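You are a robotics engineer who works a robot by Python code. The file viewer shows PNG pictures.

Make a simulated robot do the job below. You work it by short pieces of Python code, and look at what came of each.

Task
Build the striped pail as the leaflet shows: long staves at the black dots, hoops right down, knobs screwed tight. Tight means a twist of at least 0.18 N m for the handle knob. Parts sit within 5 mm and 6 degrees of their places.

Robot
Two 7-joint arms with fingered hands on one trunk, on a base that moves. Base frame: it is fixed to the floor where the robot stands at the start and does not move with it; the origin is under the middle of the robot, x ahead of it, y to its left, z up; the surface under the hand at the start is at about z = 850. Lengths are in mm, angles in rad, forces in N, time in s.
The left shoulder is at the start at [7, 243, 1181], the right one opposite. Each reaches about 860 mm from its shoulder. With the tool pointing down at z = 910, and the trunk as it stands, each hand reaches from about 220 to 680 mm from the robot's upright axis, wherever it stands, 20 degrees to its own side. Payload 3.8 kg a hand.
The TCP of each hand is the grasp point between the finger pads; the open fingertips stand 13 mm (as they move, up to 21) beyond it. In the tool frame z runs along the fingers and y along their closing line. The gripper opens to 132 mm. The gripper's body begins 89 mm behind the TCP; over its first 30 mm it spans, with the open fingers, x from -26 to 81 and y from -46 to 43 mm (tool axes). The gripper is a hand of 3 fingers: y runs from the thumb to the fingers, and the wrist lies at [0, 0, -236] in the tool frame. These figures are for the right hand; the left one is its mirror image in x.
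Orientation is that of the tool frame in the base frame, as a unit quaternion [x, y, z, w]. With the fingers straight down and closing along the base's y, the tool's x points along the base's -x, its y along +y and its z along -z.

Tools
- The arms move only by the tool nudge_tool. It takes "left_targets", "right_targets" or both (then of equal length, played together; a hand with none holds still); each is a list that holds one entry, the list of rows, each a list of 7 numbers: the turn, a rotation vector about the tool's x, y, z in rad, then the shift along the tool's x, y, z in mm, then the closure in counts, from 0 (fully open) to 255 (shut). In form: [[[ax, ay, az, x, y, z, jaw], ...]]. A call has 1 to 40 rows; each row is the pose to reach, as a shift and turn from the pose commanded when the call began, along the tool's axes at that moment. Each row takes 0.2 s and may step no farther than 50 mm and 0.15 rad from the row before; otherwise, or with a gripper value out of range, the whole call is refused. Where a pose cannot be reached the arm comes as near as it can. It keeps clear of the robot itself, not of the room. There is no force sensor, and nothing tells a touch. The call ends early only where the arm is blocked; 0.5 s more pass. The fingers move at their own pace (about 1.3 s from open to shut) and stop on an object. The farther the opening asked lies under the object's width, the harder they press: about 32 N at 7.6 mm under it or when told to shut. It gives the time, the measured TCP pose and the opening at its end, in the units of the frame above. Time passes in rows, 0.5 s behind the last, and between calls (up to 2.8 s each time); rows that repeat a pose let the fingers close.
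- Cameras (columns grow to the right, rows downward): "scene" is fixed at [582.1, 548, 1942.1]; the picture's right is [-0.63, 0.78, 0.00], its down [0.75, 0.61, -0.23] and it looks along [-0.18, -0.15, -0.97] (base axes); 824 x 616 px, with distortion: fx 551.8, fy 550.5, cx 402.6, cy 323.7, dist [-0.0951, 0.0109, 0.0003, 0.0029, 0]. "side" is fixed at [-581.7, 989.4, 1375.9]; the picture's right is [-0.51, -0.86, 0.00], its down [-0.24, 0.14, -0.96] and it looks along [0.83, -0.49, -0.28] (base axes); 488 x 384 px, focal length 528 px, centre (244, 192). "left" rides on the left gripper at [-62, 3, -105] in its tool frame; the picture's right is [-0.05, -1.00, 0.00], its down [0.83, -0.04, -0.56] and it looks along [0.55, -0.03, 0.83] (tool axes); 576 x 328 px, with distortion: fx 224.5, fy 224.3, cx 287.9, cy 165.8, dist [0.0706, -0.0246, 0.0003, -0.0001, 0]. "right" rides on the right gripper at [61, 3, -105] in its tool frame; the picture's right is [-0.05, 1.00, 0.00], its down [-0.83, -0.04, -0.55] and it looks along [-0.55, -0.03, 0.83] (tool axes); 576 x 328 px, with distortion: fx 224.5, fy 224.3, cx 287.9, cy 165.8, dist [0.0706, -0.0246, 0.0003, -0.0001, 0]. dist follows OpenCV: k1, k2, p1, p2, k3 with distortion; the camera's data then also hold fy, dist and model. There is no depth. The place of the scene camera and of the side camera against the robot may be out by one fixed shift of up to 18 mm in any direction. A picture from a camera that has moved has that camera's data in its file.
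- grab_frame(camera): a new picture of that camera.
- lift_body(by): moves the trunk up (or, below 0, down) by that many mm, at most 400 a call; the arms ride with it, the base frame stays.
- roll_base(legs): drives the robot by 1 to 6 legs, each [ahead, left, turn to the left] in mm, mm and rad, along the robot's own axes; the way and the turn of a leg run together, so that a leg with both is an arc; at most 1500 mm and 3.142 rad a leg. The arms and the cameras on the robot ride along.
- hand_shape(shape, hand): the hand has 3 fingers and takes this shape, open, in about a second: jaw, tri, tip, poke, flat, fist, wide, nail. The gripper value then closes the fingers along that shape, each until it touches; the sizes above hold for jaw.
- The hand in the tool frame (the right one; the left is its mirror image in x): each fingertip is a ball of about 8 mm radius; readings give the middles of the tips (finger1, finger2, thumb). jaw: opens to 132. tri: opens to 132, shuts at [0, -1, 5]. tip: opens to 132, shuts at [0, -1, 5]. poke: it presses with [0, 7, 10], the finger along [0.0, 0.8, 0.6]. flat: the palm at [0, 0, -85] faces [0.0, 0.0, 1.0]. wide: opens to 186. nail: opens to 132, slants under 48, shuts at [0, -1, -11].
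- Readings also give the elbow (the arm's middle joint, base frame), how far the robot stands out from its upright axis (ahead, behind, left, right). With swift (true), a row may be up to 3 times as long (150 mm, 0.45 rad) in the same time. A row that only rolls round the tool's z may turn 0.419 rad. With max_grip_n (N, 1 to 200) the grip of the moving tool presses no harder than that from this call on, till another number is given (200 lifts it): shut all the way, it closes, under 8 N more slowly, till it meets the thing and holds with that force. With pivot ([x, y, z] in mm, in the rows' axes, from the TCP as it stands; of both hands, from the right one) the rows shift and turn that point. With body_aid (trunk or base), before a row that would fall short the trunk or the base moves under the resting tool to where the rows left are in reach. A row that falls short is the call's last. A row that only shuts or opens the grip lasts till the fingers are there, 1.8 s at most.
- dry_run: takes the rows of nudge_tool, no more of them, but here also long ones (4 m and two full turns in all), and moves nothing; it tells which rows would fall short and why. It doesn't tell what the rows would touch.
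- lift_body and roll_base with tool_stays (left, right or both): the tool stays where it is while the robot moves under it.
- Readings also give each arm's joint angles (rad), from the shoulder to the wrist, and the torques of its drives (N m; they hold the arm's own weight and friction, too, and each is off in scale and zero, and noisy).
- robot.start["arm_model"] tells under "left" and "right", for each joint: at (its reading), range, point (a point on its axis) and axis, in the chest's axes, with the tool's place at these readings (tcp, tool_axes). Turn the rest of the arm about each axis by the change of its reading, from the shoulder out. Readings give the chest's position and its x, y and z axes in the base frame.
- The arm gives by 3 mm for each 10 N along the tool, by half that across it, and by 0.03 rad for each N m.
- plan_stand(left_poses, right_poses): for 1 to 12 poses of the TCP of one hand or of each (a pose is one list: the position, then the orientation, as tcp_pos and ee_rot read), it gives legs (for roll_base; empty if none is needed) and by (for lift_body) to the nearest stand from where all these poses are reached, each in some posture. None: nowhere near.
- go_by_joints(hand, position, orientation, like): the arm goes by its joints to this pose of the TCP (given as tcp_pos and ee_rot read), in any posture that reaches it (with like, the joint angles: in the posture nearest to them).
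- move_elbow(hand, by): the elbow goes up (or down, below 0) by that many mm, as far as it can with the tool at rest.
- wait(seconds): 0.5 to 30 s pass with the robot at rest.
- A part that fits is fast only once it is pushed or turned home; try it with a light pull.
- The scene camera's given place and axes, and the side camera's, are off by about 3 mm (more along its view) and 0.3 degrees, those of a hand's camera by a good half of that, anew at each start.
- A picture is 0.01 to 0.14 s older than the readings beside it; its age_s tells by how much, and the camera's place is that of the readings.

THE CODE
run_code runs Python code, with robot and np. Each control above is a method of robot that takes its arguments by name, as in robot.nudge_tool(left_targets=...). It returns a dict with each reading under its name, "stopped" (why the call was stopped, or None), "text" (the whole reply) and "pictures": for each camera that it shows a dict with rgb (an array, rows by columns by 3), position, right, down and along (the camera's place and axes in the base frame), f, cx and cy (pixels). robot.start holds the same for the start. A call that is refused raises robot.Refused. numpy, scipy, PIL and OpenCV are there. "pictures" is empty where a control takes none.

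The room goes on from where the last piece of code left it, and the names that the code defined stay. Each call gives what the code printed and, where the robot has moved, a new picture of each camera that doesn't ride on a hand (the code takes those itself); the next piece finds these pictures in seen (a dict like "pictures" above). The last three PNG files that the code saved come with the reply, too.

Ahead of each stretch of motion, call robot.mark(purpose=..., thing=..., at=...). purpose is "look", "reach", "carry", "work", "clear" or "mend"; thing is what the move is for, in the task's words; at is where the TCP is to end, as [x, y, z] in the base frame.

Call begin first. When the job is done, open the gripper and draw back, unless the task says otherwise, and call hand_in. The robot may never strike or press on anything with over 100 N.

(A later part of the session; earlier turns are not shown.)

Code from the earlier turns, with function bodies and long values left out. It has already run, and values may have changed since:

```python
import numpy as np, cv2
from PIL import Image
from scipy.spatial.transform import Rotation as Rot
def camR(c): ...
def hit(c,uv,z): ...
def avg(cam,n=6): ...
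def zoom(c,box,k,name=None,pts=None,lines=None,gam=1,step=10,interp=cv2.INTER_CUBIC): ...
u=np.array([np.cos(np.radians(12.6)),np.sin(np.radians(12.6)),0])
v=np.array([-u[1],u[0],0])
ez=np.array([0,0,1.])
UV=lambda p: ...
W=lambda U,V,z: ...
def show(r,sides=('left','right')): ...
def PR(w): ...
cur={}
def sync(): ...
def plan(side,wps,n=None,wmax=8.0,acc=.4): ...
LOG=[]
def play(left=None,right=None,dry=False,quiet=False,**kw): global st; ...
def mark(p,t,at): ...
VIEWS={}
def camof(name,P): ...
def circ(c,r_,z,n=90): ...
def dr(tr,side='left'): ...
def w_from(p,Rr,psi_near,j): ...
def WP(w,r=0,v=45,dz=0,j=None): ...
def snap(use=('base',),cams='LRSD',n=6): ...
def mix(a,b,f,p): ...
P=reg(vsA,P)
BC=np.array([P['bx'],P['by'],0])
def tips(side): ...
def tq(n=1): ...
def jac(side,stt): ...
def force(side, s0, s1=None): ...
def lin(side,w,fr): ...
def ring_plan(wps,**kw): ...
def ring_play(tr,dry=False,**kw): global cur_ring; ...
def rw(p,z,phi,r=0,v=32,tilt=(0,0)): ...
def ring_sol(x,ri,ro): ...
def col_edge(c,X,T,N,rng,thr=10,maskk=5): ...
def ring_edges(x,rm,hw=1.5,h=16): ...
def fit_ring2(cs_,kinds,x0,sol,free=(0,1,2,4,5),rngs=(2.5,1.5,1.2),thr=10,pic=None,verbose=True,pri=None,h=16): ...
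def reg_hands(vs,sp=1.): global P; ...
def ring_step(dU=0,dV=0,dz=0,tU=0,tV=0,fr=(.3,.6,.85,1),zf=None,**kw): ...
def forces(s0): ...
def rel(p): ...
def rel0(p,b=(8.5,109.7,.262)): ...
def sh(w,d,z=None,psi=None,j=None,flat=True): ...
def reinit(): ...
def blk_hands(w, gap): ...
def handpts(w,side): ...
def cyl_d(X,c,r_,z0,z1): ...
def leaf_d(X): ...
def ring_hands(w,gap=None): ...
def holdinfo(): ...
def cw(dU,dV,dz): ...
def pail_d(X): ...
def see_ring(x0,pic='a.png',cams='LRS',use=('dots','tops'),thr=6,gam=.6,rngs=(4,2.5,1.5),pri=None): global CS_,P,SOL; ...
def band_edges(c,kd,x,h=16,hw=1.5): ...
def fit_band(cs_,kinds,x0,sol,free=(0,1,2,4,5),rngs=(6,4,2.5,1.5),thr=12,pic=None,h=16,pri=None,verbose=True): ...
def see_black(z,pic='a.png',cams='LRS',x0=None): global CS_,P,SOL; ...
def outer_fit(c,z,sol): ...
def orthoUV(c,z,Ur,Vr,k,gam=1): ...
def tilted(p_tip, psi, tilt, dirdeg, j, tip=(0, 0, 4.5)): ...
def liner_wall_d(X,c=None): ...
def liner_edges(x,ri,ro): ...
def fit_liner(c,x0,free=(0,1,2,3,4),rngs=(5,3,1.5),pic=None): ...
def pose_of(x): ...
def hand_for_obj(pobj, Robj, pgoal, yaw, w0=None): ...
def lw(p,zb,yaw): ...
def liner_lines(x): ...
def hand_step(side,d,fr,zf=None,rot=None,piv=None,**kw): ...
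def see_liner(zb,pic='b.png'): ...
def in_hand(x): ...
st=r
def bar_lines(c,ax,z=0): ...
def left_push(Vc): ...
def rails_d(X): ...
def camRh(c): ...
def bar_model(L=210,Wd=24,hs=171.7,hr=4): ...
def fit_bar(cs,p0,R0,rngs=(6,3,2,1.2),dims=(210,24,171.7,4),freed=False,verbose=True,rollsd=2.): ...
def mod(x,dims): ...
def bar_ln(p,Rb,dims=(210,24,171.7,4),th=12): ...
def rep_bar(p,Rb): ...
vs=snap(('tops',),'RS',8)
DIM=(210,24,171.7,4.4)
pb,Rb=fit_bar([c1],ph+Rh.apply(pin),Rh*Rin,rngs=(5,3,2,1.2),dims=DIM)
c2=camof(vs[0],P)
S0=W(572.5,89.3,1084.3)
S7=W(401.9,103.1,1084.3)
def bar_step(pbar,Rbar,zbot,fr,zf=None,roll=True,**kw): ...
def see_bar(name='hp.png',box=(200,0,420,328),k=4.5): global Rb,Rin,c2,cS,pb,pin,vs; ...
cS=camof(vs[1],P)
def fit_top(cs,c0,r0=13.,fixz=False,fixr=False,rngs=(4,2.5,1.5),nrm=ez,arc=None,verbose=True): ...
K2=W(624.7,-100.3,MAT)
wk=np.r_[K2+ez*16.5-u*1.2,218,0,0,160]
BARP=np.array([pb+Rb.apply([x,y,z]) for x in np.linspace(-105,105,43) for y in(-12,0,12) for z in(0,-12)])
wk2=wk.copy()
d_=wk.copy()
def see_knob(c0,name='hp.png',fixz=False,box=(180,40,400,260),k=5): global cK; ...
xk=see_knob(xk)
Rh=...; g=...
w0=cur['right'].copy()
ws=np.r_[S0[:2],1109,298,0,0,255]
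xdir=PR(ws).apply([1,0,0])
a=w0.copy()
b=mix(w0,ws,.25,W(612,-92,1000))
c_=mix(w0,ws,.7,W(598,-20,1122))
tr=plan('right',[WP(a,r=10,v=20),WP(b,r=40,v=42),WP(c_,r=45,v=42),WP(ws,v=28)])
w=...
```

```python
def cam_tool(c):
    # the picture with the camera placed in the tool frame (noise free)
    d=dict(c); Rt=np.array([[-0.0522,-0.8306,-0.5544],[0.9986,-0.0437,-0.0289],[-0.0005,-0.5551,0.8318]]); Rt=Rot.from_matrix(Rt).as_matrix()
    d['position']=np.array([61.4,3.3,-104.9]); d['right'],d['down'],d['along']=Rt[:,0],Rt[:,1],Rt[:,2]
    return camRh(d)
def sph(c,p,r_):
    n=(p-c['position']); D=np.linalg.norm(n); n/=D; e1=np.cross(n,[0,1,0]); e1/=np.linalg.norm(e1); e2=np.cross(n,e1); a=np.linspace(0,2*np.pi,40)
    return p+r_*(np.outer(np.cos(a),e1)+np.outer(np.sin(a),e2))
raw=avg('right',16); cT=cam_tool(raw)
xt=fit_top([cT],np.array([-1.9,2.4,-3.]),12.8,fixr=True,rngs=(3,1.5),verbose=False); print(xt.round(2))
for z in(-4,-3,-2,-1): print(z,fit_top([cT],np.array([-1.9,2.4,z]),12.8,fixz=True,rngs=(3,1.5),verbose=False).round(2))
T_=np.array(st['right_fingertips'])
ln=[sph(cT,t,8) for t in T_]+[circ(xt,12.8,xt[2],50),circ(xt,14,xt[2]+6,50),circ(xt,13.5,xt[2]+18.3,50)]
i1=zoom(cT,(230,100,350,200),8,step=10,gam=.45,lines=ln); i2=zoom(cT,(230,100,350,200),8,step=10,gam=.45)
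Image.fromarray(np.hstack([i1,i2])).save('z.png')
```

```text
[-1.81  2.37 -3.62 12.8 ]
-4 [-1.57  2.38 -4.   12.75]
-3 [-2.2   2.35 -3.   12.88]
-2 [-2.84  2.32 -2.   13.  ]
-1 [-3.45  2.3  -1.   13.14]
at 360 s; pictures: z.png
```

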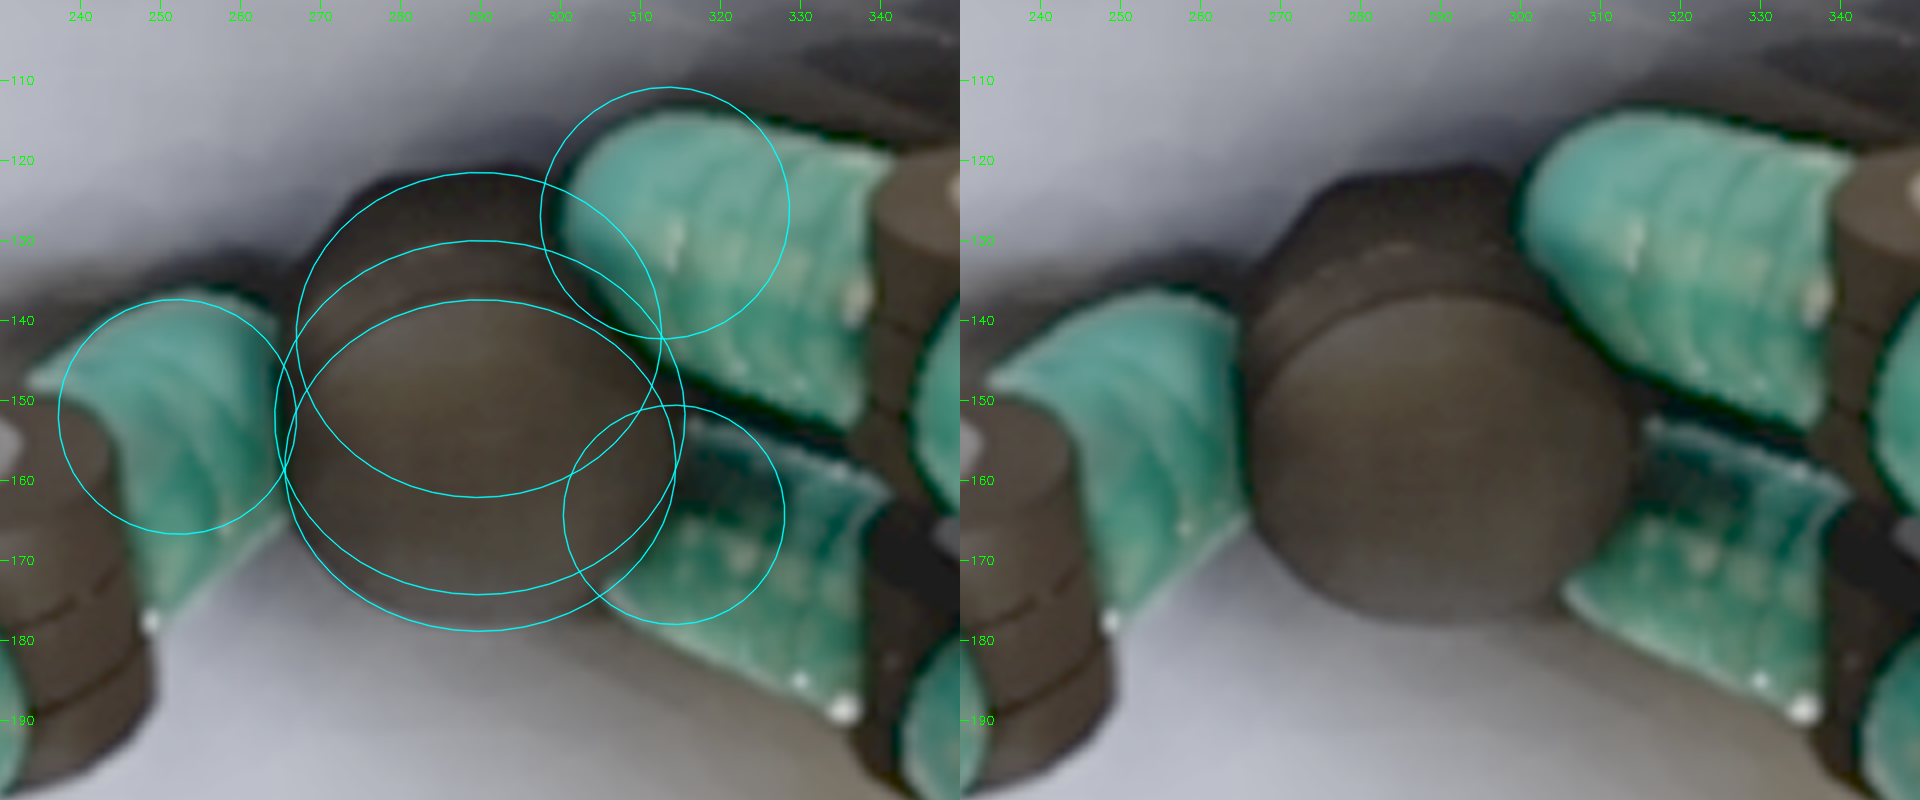

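```python
KT0=xt[:3].copy(); cT0=cT
mark('carry','handle knob',np.r_[S0[:2],1092])
r=play(right=tr)
def see_k(name='hp.png',box=(200,60,380,220),k=6,S=None,reg=True):
    global vs,c2,cS,cT,KT,kw_
    vs=snap(('tops',),'RS',12); 
    if reg: reg_hands([vs[0]],sp=1.5)
    c2=camof(vs[0],P); cS=camof(vs[1],P); cT=cam_tool(VIEWS[vs[0]]['c'])
    KT=fit_top([cT],KT,12.8,fixr=True,rngs=(3,1.5),verbose=False)[:3]
    kw_=c2['position']+camR(c2).T@(camR(cT)@(KT-cT['position']))
    Rw=camR(c2).T@camR(cT); tcp=c2['position']-Rw@cT['position']
    print('knob in tool',KT.round(2),'knob top',UV(kw_),'tcp by cam',UV(tcp),'tool z',UV(Rw[:,2]*100),'tips',st['right_fingertips'],'tq7',st['right_joint torques'][6])
    ln=[circ(kw_,12.8,kw_[2],50)]+[circ(s,3,z,20) for s in(S0,S7) for z in(1072,1084.3)]
    zoom(c2,box,k,name,step=10,gam=.6,lines=ln)
KT=KT0.copy(); see_k()
```

```text
14 rows
t 363.6 stopped None base [30.5, 393.8, 0.24] chest [10.6, 392.1, 1184.7]
right UV [ 579.2   63.  1107.8] err [ 0.1 -1.3 -1.2] rot [ 0.33 -0.33 -0.1 ] open 19.6 elbow [ 325.2  -96.6 1317.2] q [1.876, 1.401, -1.508, 1.655, -1.215, 1.621, -2.752]
R122 [-0.1, 1.2, 1.5, 0.2, 0.2, -0.3] 
knob in tool [-2.08  2.44 -2.81] knob top [ 581.8   63.7 1112.7] tcp by cam [ 578.9   65.1 1109.9] tool z [   0.6    0.4 -100. ] tips [[12.3, 15.0, 4.6], [-11.9, 16.0, 5.9], [0.0, -18.1, 2.7]] tq7 0.17
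at 364 s; pictures: scene, side, hp.png
```

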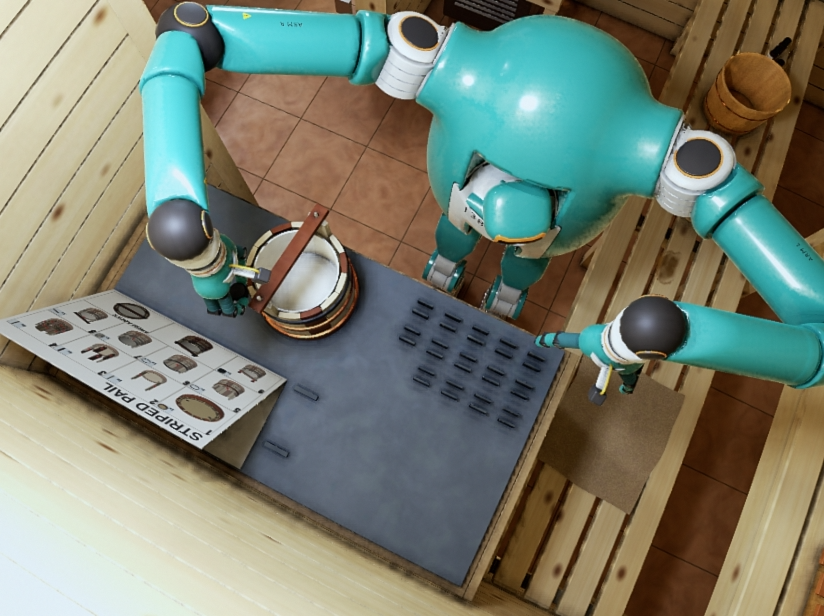

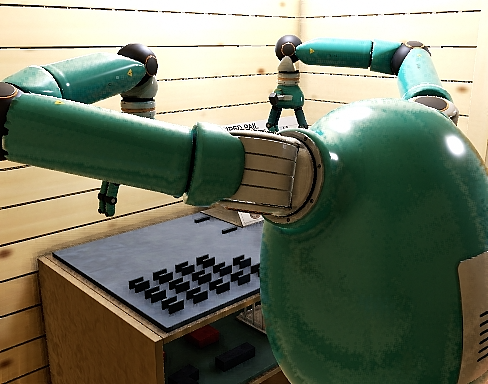

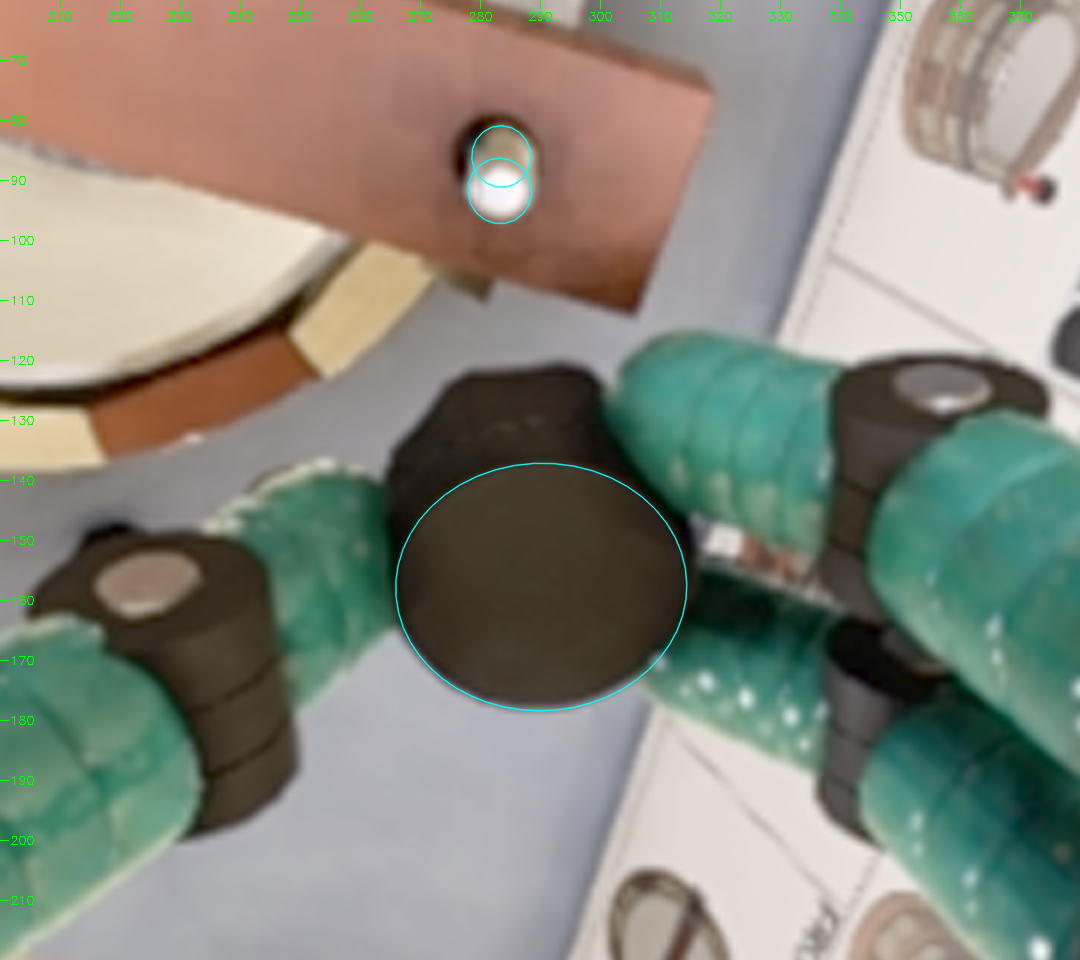

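```python
KH=18.3
d=np.r_[(S0-kw_)[:2],1086.5-(kw_[2]-KH)]; print(UV(d))
r=hand_step('right',d,[.2,.55,.85,1,1],zf=[0,.1,.4,.8,1],rot=UV(ez*0)+(-u*.35+v*.5))
see_k()
zoom(cS,(225,270,285,330),14,'z.png',step=5,gam=.6,lines=[circ(S0,14,z,40) for z in(kw_[2]-KH,)]+[circ(S0,3,1072,20)]);
```

```text
[-9.3 25.6 -7.9]
5 rows
t 365.7 stopped None base [30.5, 393.8, 0.24] chest [10.5, 392.1, 1184.7]
right UV [ 569.1   88.9 1100.7] err [-0.8 -1.1 -0.4] rot [ 0.08 -0.59 -0.1 ] open 19.6 elbow [ 332.6  -88.8 1318.6] q [1.873, 1.374, -1.499, 1.717, -1.218, 1.604, -2.662]
R123 [1.5, 1.2, 0.7, -0.0, -0.7, -0.1] 
knob in tool [-2.21  2.39 -2.64] knob top [ 573.6   88.6 1104.3] tcp by cam [ 570.7   90.1 1101.6] tool z [   0.1   -0.7 -100. ] tips [[12.3, 15.0, 4.6], [-11.9, 16.0, 5.9], [0.0, -18.1, 2.7]] tq7 0.1
at 366 s; pictures: scene, side, hp.png, z.png
```

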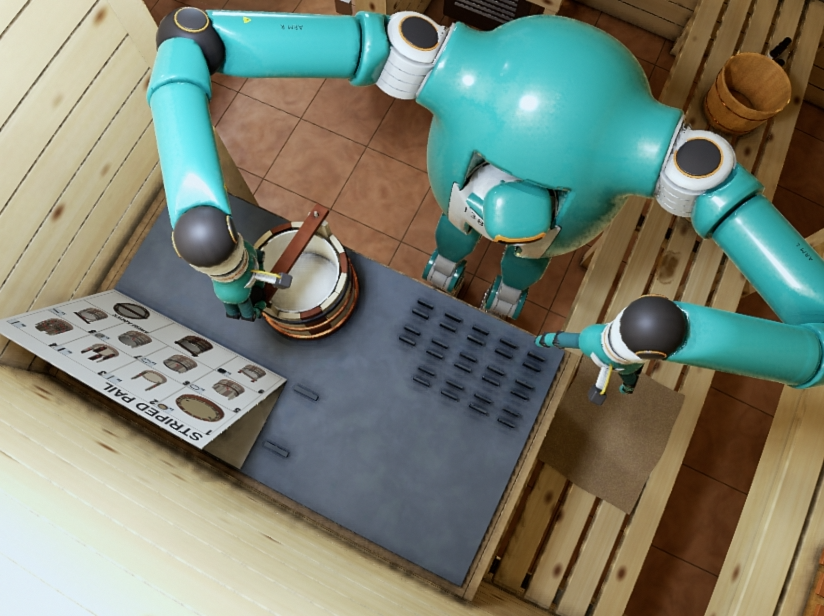

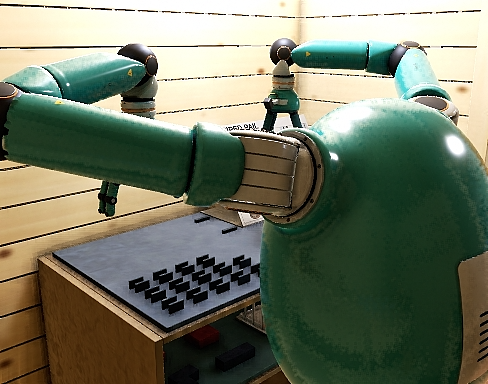

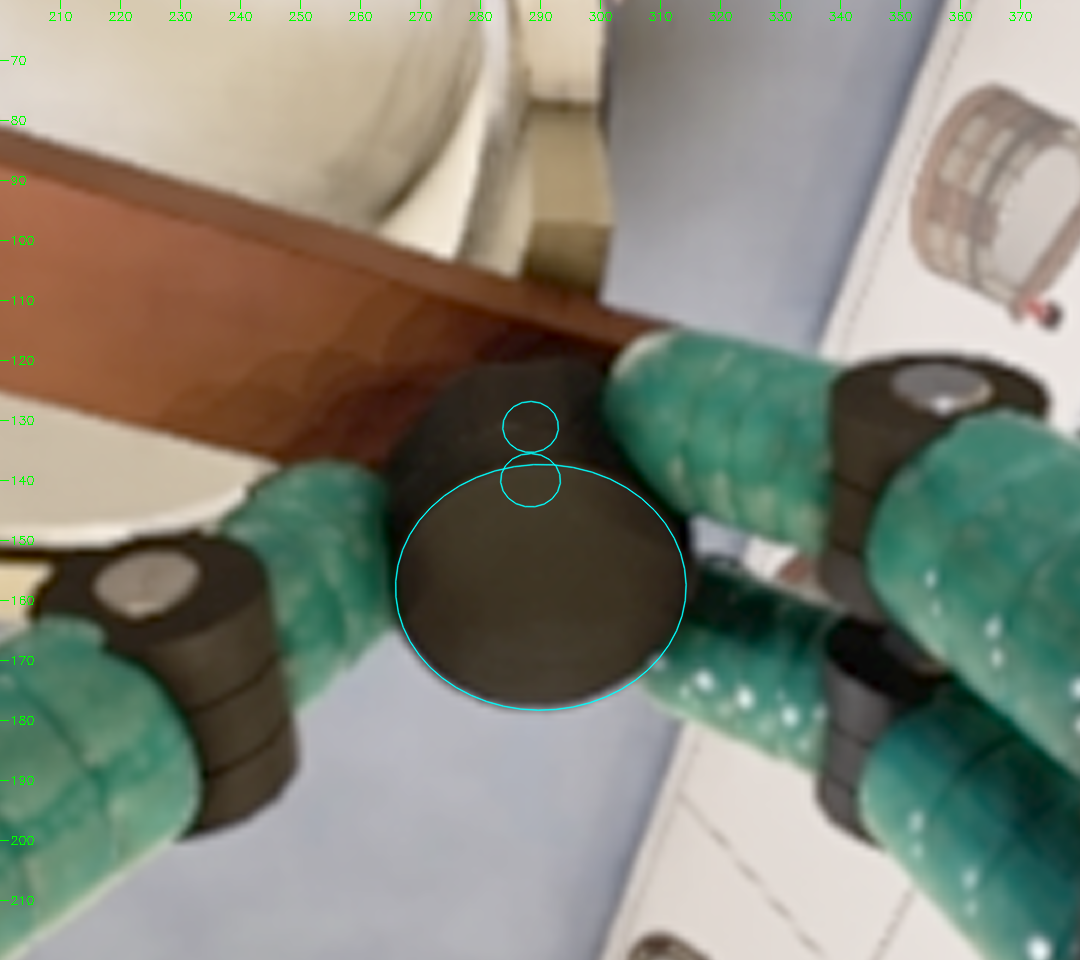

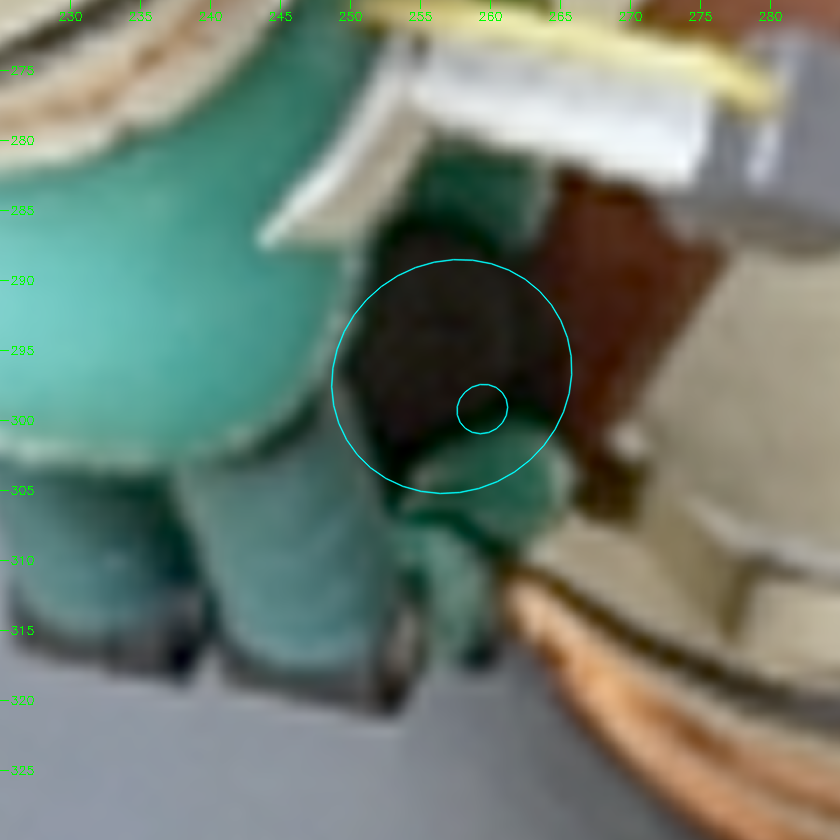

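```python
s0=dict(st)
r=hand_step('right',-u*1.1+v*.7-ez*5.5,[1,1,1,1],zf=[0,.3,.65,1])
forces(s0); see_k()
```

```text
4 rows
t 366.8 stopped None base [30.5, 393.8, 0.24] chest [10.1, 392.3, 1184.7]
right UV [ 569.7   91.2 1098.8] err [0.5 0.8 3.2] rot [ 0.15 -0.9  -0.26] open 20.0 elbow [ 330.5  -90.7 1317.8] q [1.868, 1.375, -1.499, 1.73, -1.223, 1.595, -2.653]
dF {'left': array([ 0.5, -0.2, -1.3]), 'right': array([ 0.4,  0.7, -6.3])} z err [np.float64(1.1), np.float64(3.2)]
R124 [-0.3, 0.7, 0.1, 0.1, -0.2, -0.2] 
knob in tool [-1.5   2.24 -4.03] knob top [ 571.7   91.3 1103.1] tcp by cam [ 569.1   92.1 1099.1] tool z [   0.6   -0.7 -100. ] tips [[12.3, 15.0, 4.6], [-11.9, 16.0, 5.9], [0.0, -18.1, 2.7]] tq7 0.12
at 367 s; pictures: scene, side, hp.png
```

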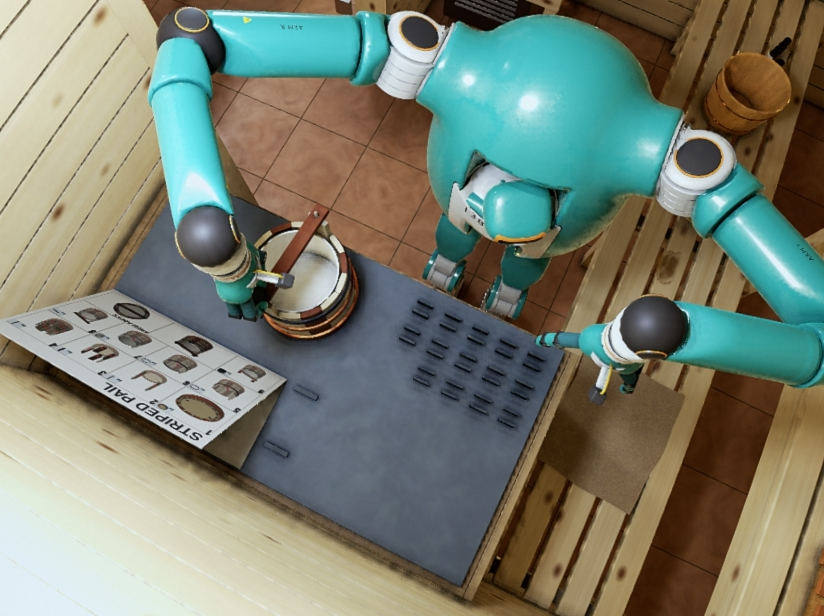

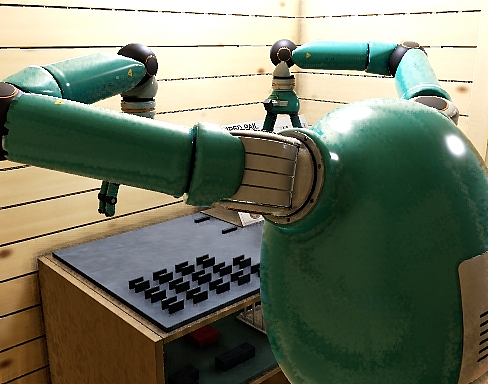

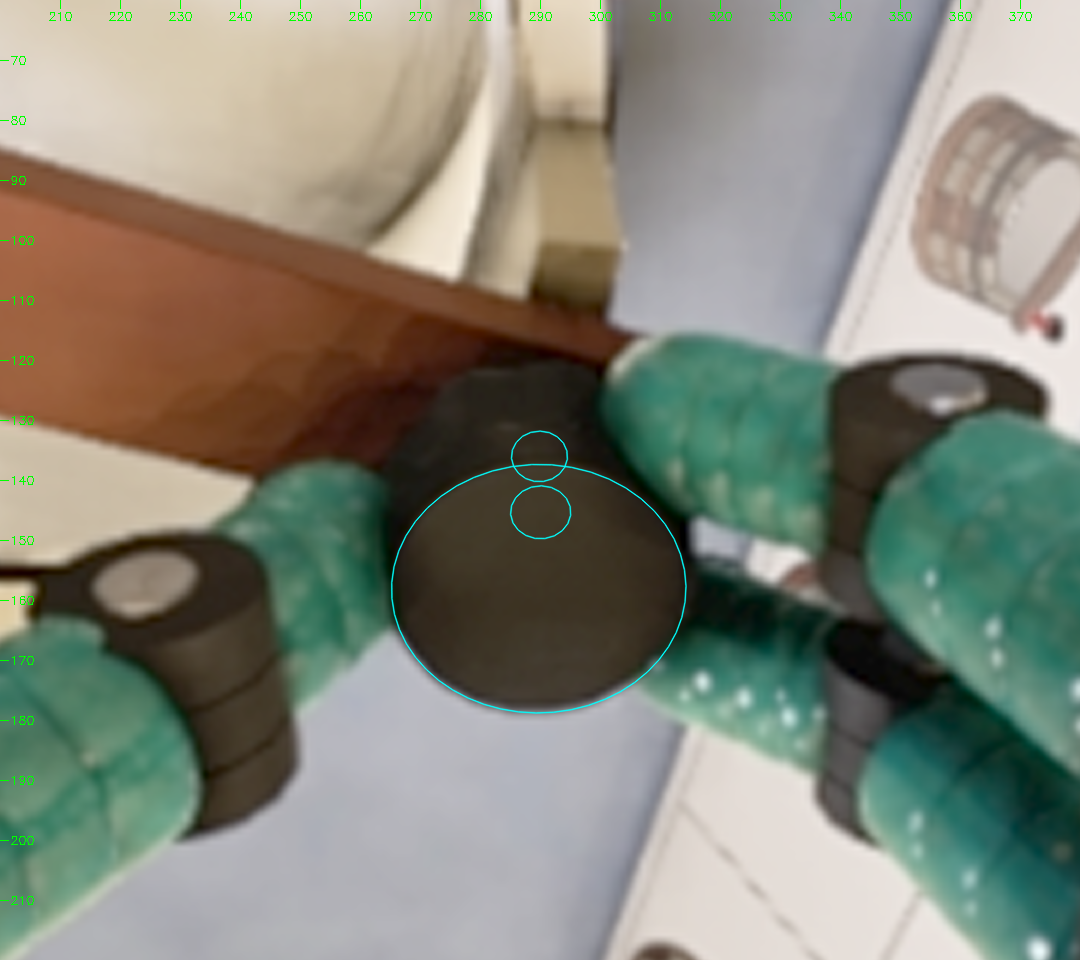

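```python
def screw_rows(angs,dzs,piv,dxy=np.zeros(3),dfr=None,j=None,side='right'):
    # angs: cumulative clockwise angles (deg); dzs: cumulative rise (mm); piv: knob axis in the tool frame
    w0=cur[side].copy(); R0=PR(w0); pv=np.array([piv[0],piv[1],0.]); c0=w0[:3]+R0.apply(pv); rows=[];ws=[]
    for i,(a,dz) in enumerate(zip(angs,dzs)):
        d=dxy*(1 if dfr is None else dfr[i])+ez*dz; Ri=R0*Rot.from_euler('z',a,degrees=True); jj=w0[6] if j is None else (j[i] if np.ndim(j) else j)
        rows.append([0,0,float(np.radians(a))]+[float(x) for x in R0.inv().apply(d)]+[float(jj)])
        ws.append(w_from(c0+d-Ri.apply(pv),Ri,w0[3]-a,jj))
    return rows,ws,[float(x) for x in pv]
def screw(angs,dzs,piv,dxy=np.zeros(3),dfr=None,j=None,**kw):
    global st
    rows,ws,pv=screw_rows(angs,dzs,piv,dxy,dfr,j)
    r=robot.nudge_tool(right_targets=[rows],pivot=pv,**kw)
    cur['right']=ws[-1]; sync(); st=r; LOG.append((r['clock'],{s:cur[s].copy() for s in cur},{k:x for k,x in r.items() if k!='pictures'}))
    if r['stopped']: print('STOPPED',r['text'])
    show(r,('right',)); return r
mark('work','handle knob',np.r_[S0[:2],1088])
PV=(-1.4,1.7)
try:
    r=screw([8,24,46,68,84,90],[0]*6,PV,dxy=u*.6-v*1.1,dfr=[.5,1,1,1,1,1])
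except robot.Refused as e: print('refused',e)
else:
    forces(s0); see_k()
```

```text
t 368.6 stopped None base [30.5, 393.8, 0.24] chest [13.4, 393.9, 1182.8]
right UV [ 573.7   90.7 1095.3] err [ 1.1  0.5 -0.3] rot [ 0.06 -0.75 -0.12] open 20.0 elbow [ 333.5  -83.5 1331.9] q [2.004, 1.379, -1.667, 1.728, -1.176, 1.534, -1.11]
dF {'left': array([-0. , -0. , -0.7]), 'right': array([ 0.6, -0.2, -0.8])} z err [np.float64(1.1), np.float64(-0.3)]
R125 [0.8, 0.4, 1.2, -0.8, -2.1, -0.2] 
knob in tool [-2.25  2.1  -2.93] knob top [ 572.6   88.5 1100.1] tcp by cam [ 574.3   91.1 1097.1] tool z [   0.6   -0.8 -100. ] tips [[12.3, 15.0, 4.6], [-11.9, 16.0, 5.9], [0.0, -18.1, 2.7]] tq7 0.13
at 369 s; pictures: scene, side, hp.png
```

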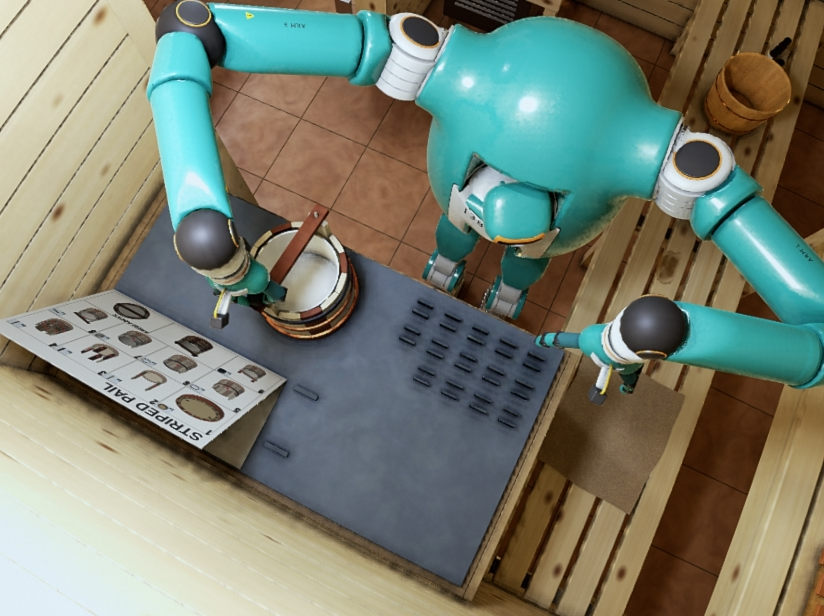

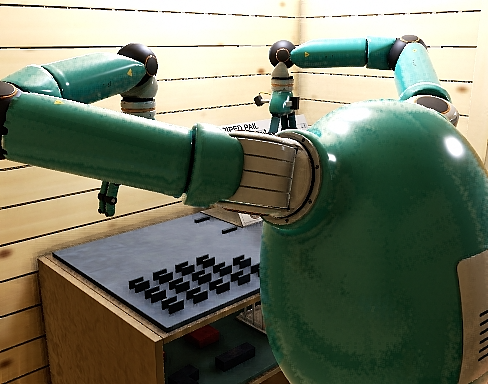

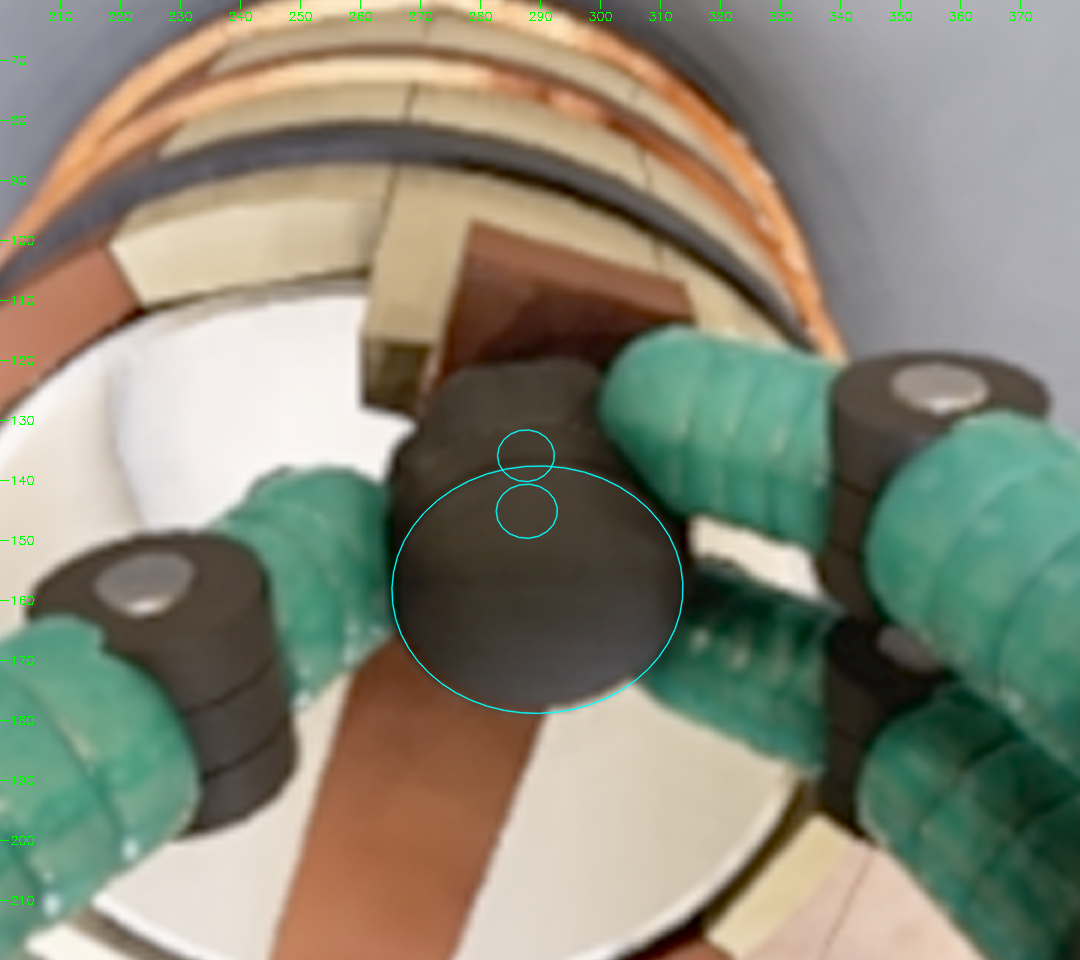

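```python
r=screw([8,24,46,68,90,104,110],[-1,-2,-3,-3.5,-4,-4,-4],PV,dxy=v*.3,dfr=[1]*7)
forces(s0); see_k()
```

```text
t 370.4 stopped None base [30.5, 393.8, 0.24] chest [12.1, 392.5, 1184.7]
right UV [ 572.4   86.4 1090.9] err [-0.6 -1.  -0.7] rot [ 0.01  0.13 -0.14] open 19.5 elbow [ 326.2  -79.1 1349.5] q [2.098, 1.36, -1.838, 1.709, -1.122, 1.466, 0.761]
dF {'left': array([ 0.2,  0. , -0.2]), 'right': array([ 1.2, -0.3,  1.2])} z err [np.float64(1.3), np.float64(-0.7)]
R126 [0.5, -1.8, 1.1, -0.5, 0.0, 0.2] 
knob in tool [-1.83  1.78 -3.16] knob top [ 571.1   86.5 1095.6] tcp by cam [ 572.7   84.5 1092.4] tool z [  -1.    -0.3 -100. ] tips [[12.3, 15.0, 4.6], [-11.9, 16.0, 5.9], [-0.6, -17.9, 3.9]] tq7 0.24
at 370 s; pictures: scene, side, hp.png
```

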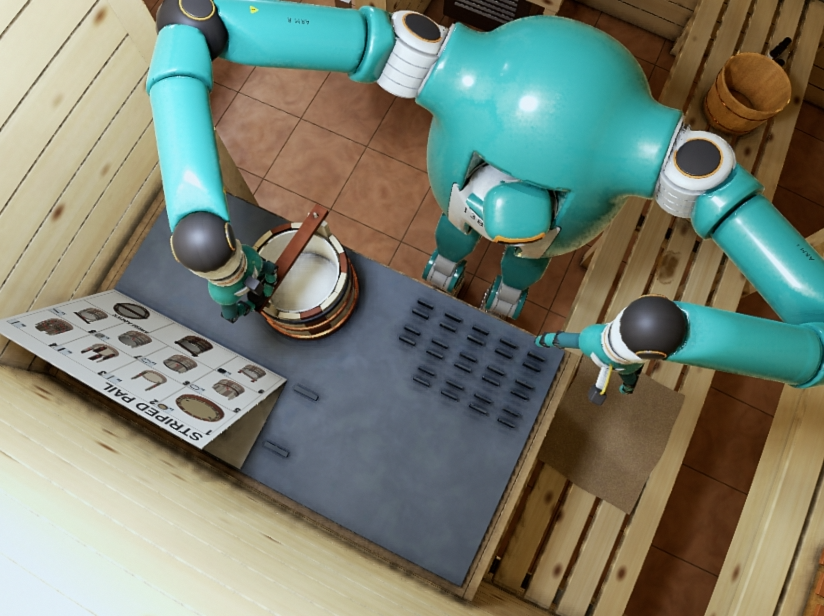

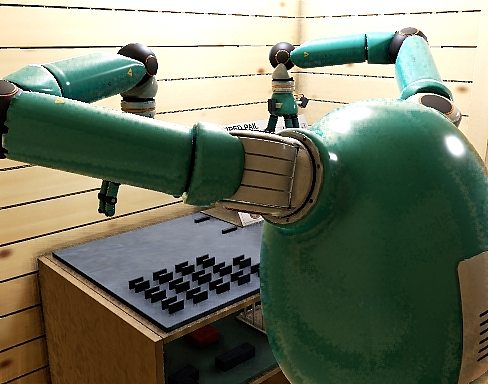

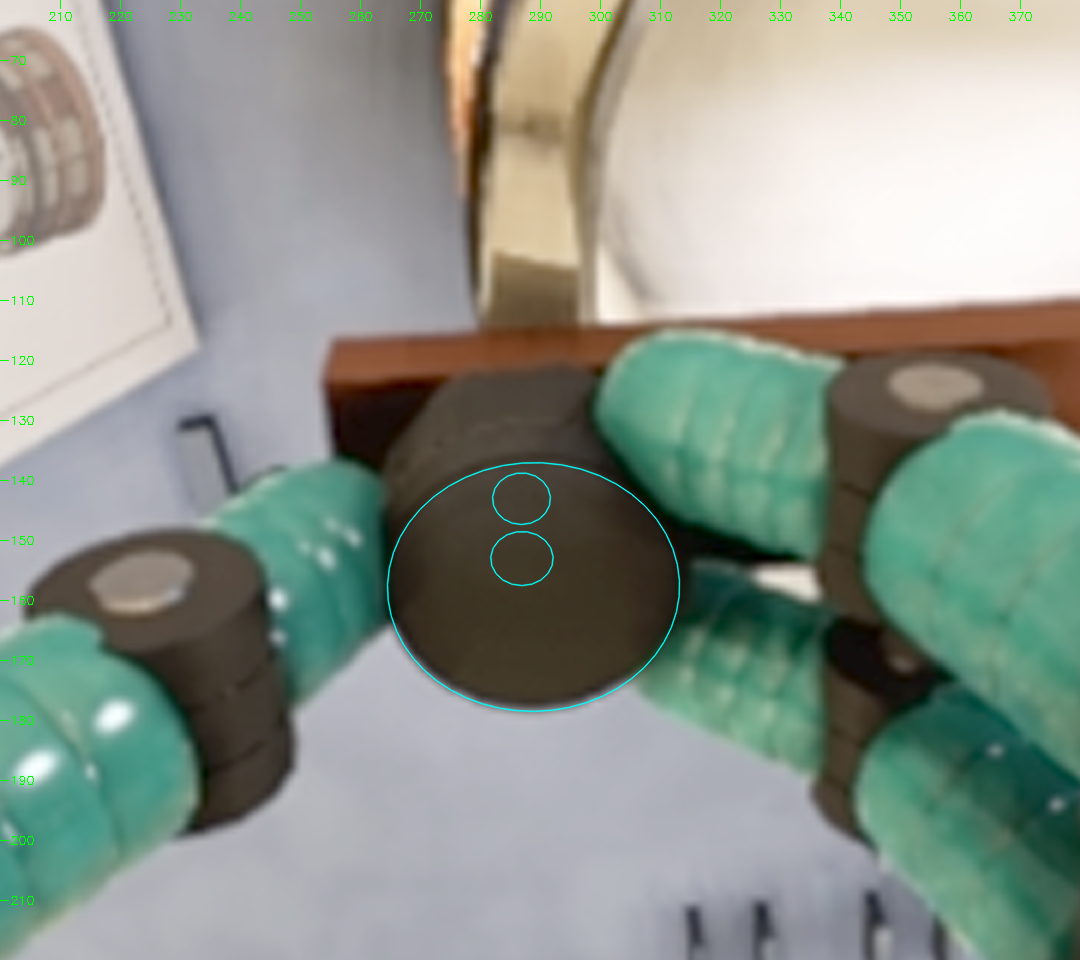

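```python
def shift_of(ref,now,box):
    x0,y0,x1,y1=box; a=cv2.cvtColor(ref['rgb'],cv2.COLOR_RGB2GRAY).astype(np.float32); b=cv2.cvtColor(now['rgb'],cv2.COLOR_RGB2GRAY).astype(np.float32)
    M=np.array([[1,0,x0],[0,1,y0]],np.float32)
    try:
        cc,M=cv2.findTransformECC(a[y0:y1,x0:x1],b,M,cv2.MOTION_TRANSLATION,(3,100,1e-6),None,1)
    except Exception as e: return np.array([np.nan,np.nan]),0
    return np.array([M[0,2]-x0,M[1,2]-y0]),cc
REFS=camof('S122',P)
def pail_shift(now,ref=None):
    ref=ref or REFS; out=[]
    for nm,box,z in(('far bar end',(305,202,332,226),1072.),('base +V',(325,305,362,340),890.),('rim +V',(335,250,362,300),990.)):
        d,cc=shift_of(ref,now,box); c0=np.array([(box[0]+box[2])/2,(box[1]+box[3])/2]); print(nm,UV(hit(ref,c0+d,z)-hit(ref,c0,z))[:2],round(cc,2),end='; ')
    print()
for n_ in('S123','S124','S125','S126'): pail_shift(camof(n_,P))
zoom(c2,(0,0,576,328),3,'hp.png',step=50,lines=[circ(BC,80.2,1010.),circ(BC,90.5,1010.)]+[bar_ln(W(486.0,96.0,1072.2),Rb,DIM)[0]]);
```

```text
far bar end [-0.2 -0. ] 0.98; base +V [ 0. -0.] 0.99; rim +V [0. 0.] 1.0; 
far bar end [-0.5 -0. ] 0.97; base +V [0.  0.1] 0.99; rim +V [0.1 0.3] 1.0; 
far bar end [ 0.1 -0. ] 0.99; base +V [ 0.2 -0.1] 0.99; rim +V [0.1 0.1] 1.0; 
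far bar end [ 0.7 -0.5] 0.97; base +V [ 0.1 -0.4] 0.97; rim +V [-0.1 -0.5] 0.99;
at 370 s; pictures: hp.png
```

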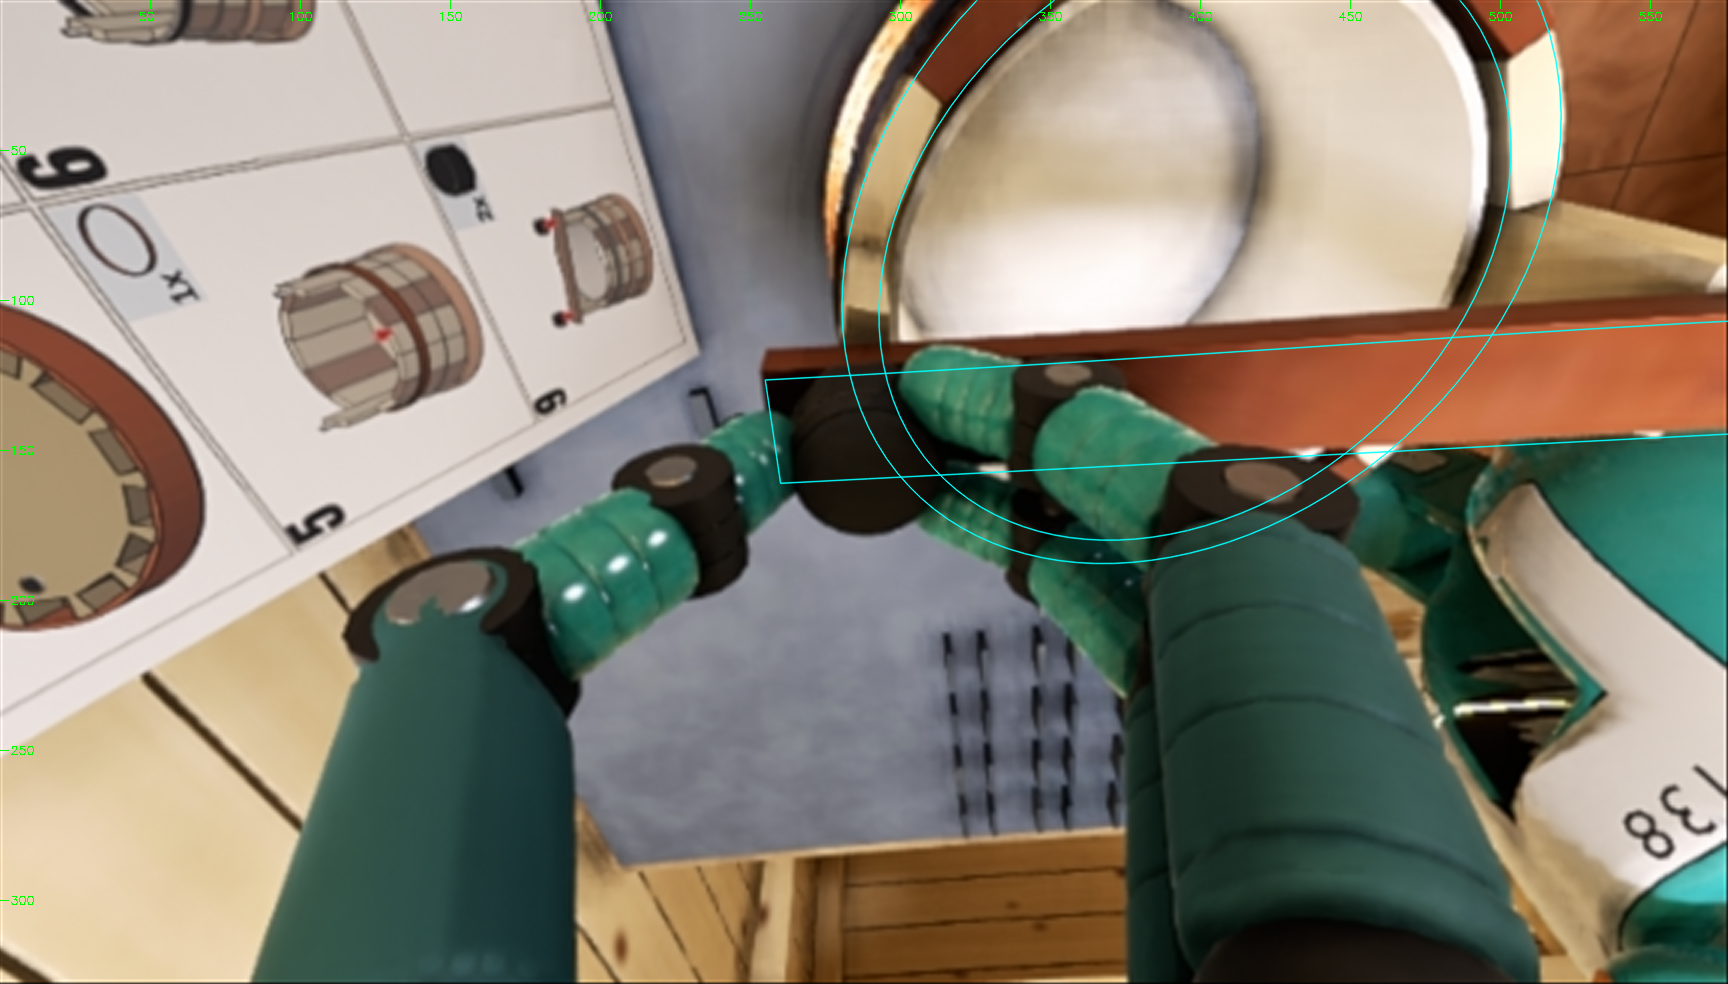

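```python
r=screw([8,24,46,68,90,108,116],[-1.5,-3,-4,-4.5,-5,-5,-5],PV,dxy=u*.8+v*1.4,dfr=[.6,1,1,1,1,1,1])
forces(s0); see_k(); pail_shift(cS)
```

```text
t 372.1 stopped None base [30.5, 393.8, 0.24] chest [12.1, 392.5, 1184.4]
right UV [ 571.3   89.6 1088.9] err [0.9 0.4 2.3] rot [-0.02 -0.45 -0.3 ] open 19.8 elbow [ 323.6  -67.  1372.3] q [2.267, 1.323, -2.077, 1.724, -1.045, 1.358, 2.756]
dF {'left': array([-0.1, -0. ,  0.2]), 'right': array([ 0.3, -0.5, -4.8])} z err [np.float64(1.0), np.float64(2.3)]
R127 [0.0, -0.6, 0.8, 0.3, -0.1, -0.2] 
knob in tool [-2.41  1.4  -2.83] knob top [ 573.7   89.9 1092.7] tcp by cam [ 570.9   90.  1089.8] tool z [   0.1   -0.6 -100. ] tips [[12.1, 14.9, 3.6], [-11.7, 17.1, 4.0], [-0.6, -17.9, 3.9]] tq7 0.2
far bar end [ 1.2 -0.1] 0.95; base +V [0.5 0.1] 0.97; rim +V [0.5 0.4] 0.99;
at 372 s; pictures: scene, side, hp.png
```

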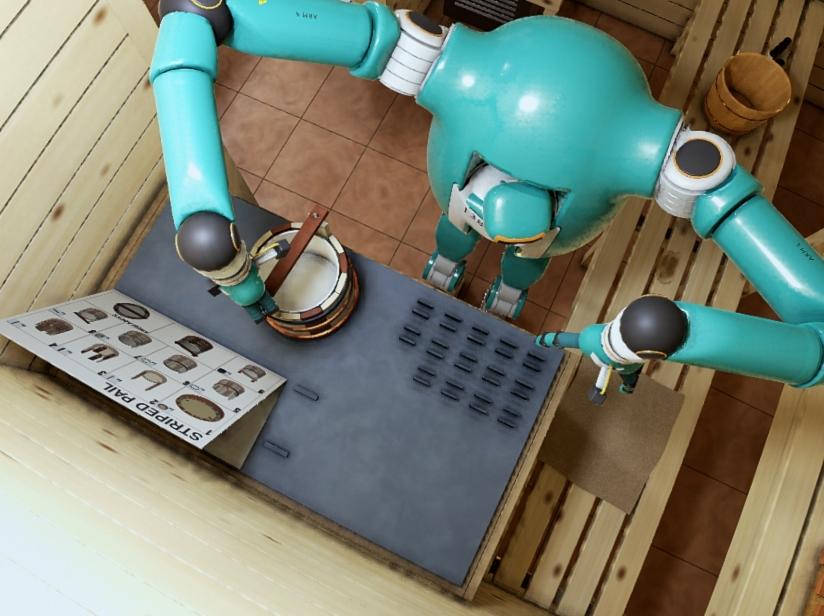

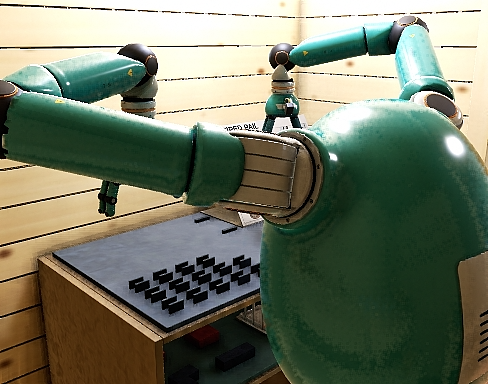

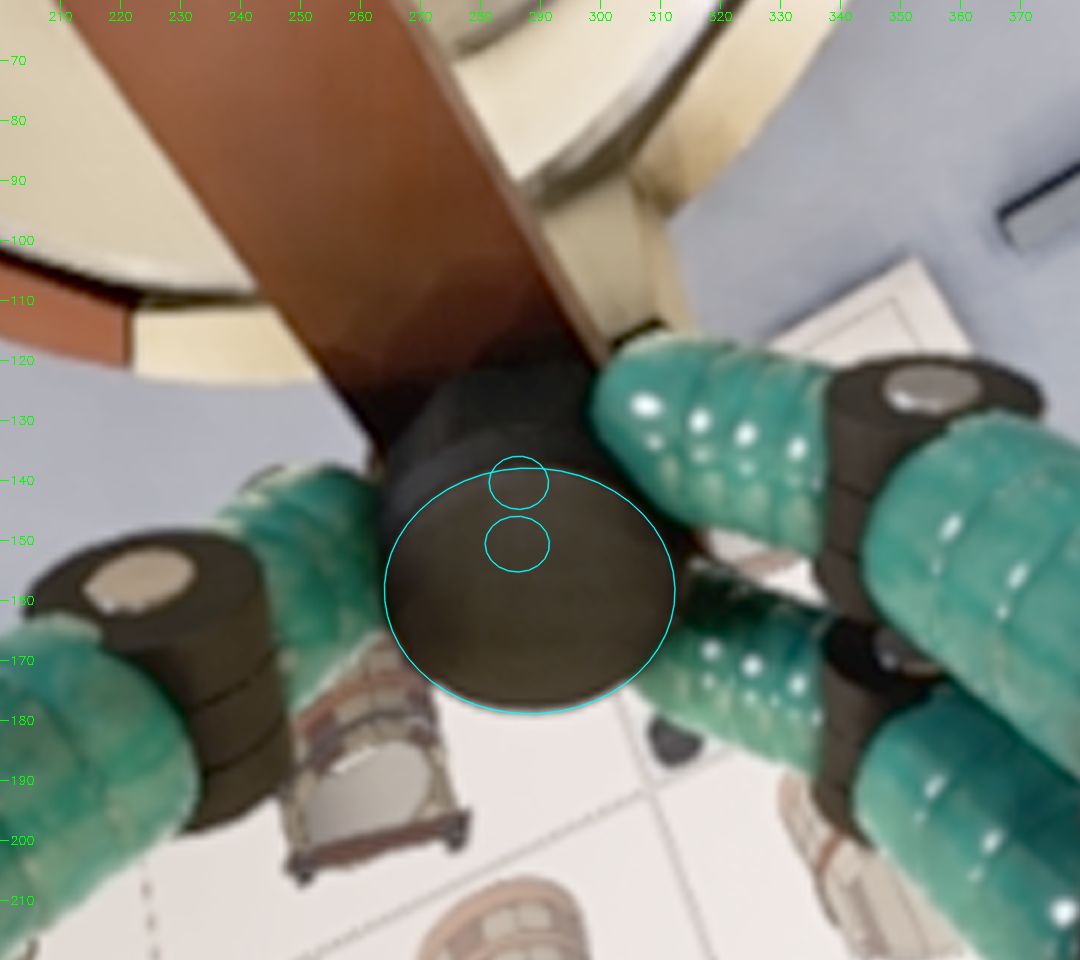

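```python
PV=(-1.0,1.9)
def ramp(total,step=23.5,first=(9,17),last=(15,7)):
    s=abs(total); n=max(int(np.ceil((s-sum(first)-sum(last))/step)),0); mid=(s-sum(first)-sum(last))/max(n,1)
    inc=np.array(list(first)+[mid]*n+list(last)); inc*=s/inc.sum()
    return list(np.sign(total)*np.cumsum(inc))
A=ramp(-320); n=len(A)
r=screw([0]+A,[0,2.5,3.8]+[3.8]*(n-2),PV,j=170)
print(r['right_joint torques'])
KT=KT+np.array([0,0,1.]); see_k(); pail_shift(cS)
```

```text
Traceback (most recent call last):
  File "code179", line 7, in <module>
    r=screw([0]+A,[0,2.5,3.8]+[3.8]*(n-2),PV,j=170)
  File "code175", line 13, in screw
    r=robot.nudge_tool(right_targets=[rows],pivot=pv,**kw)
Refused: row 2 steps farther than a row can; nothing moved
at 372 s; pictures: scene, side
```

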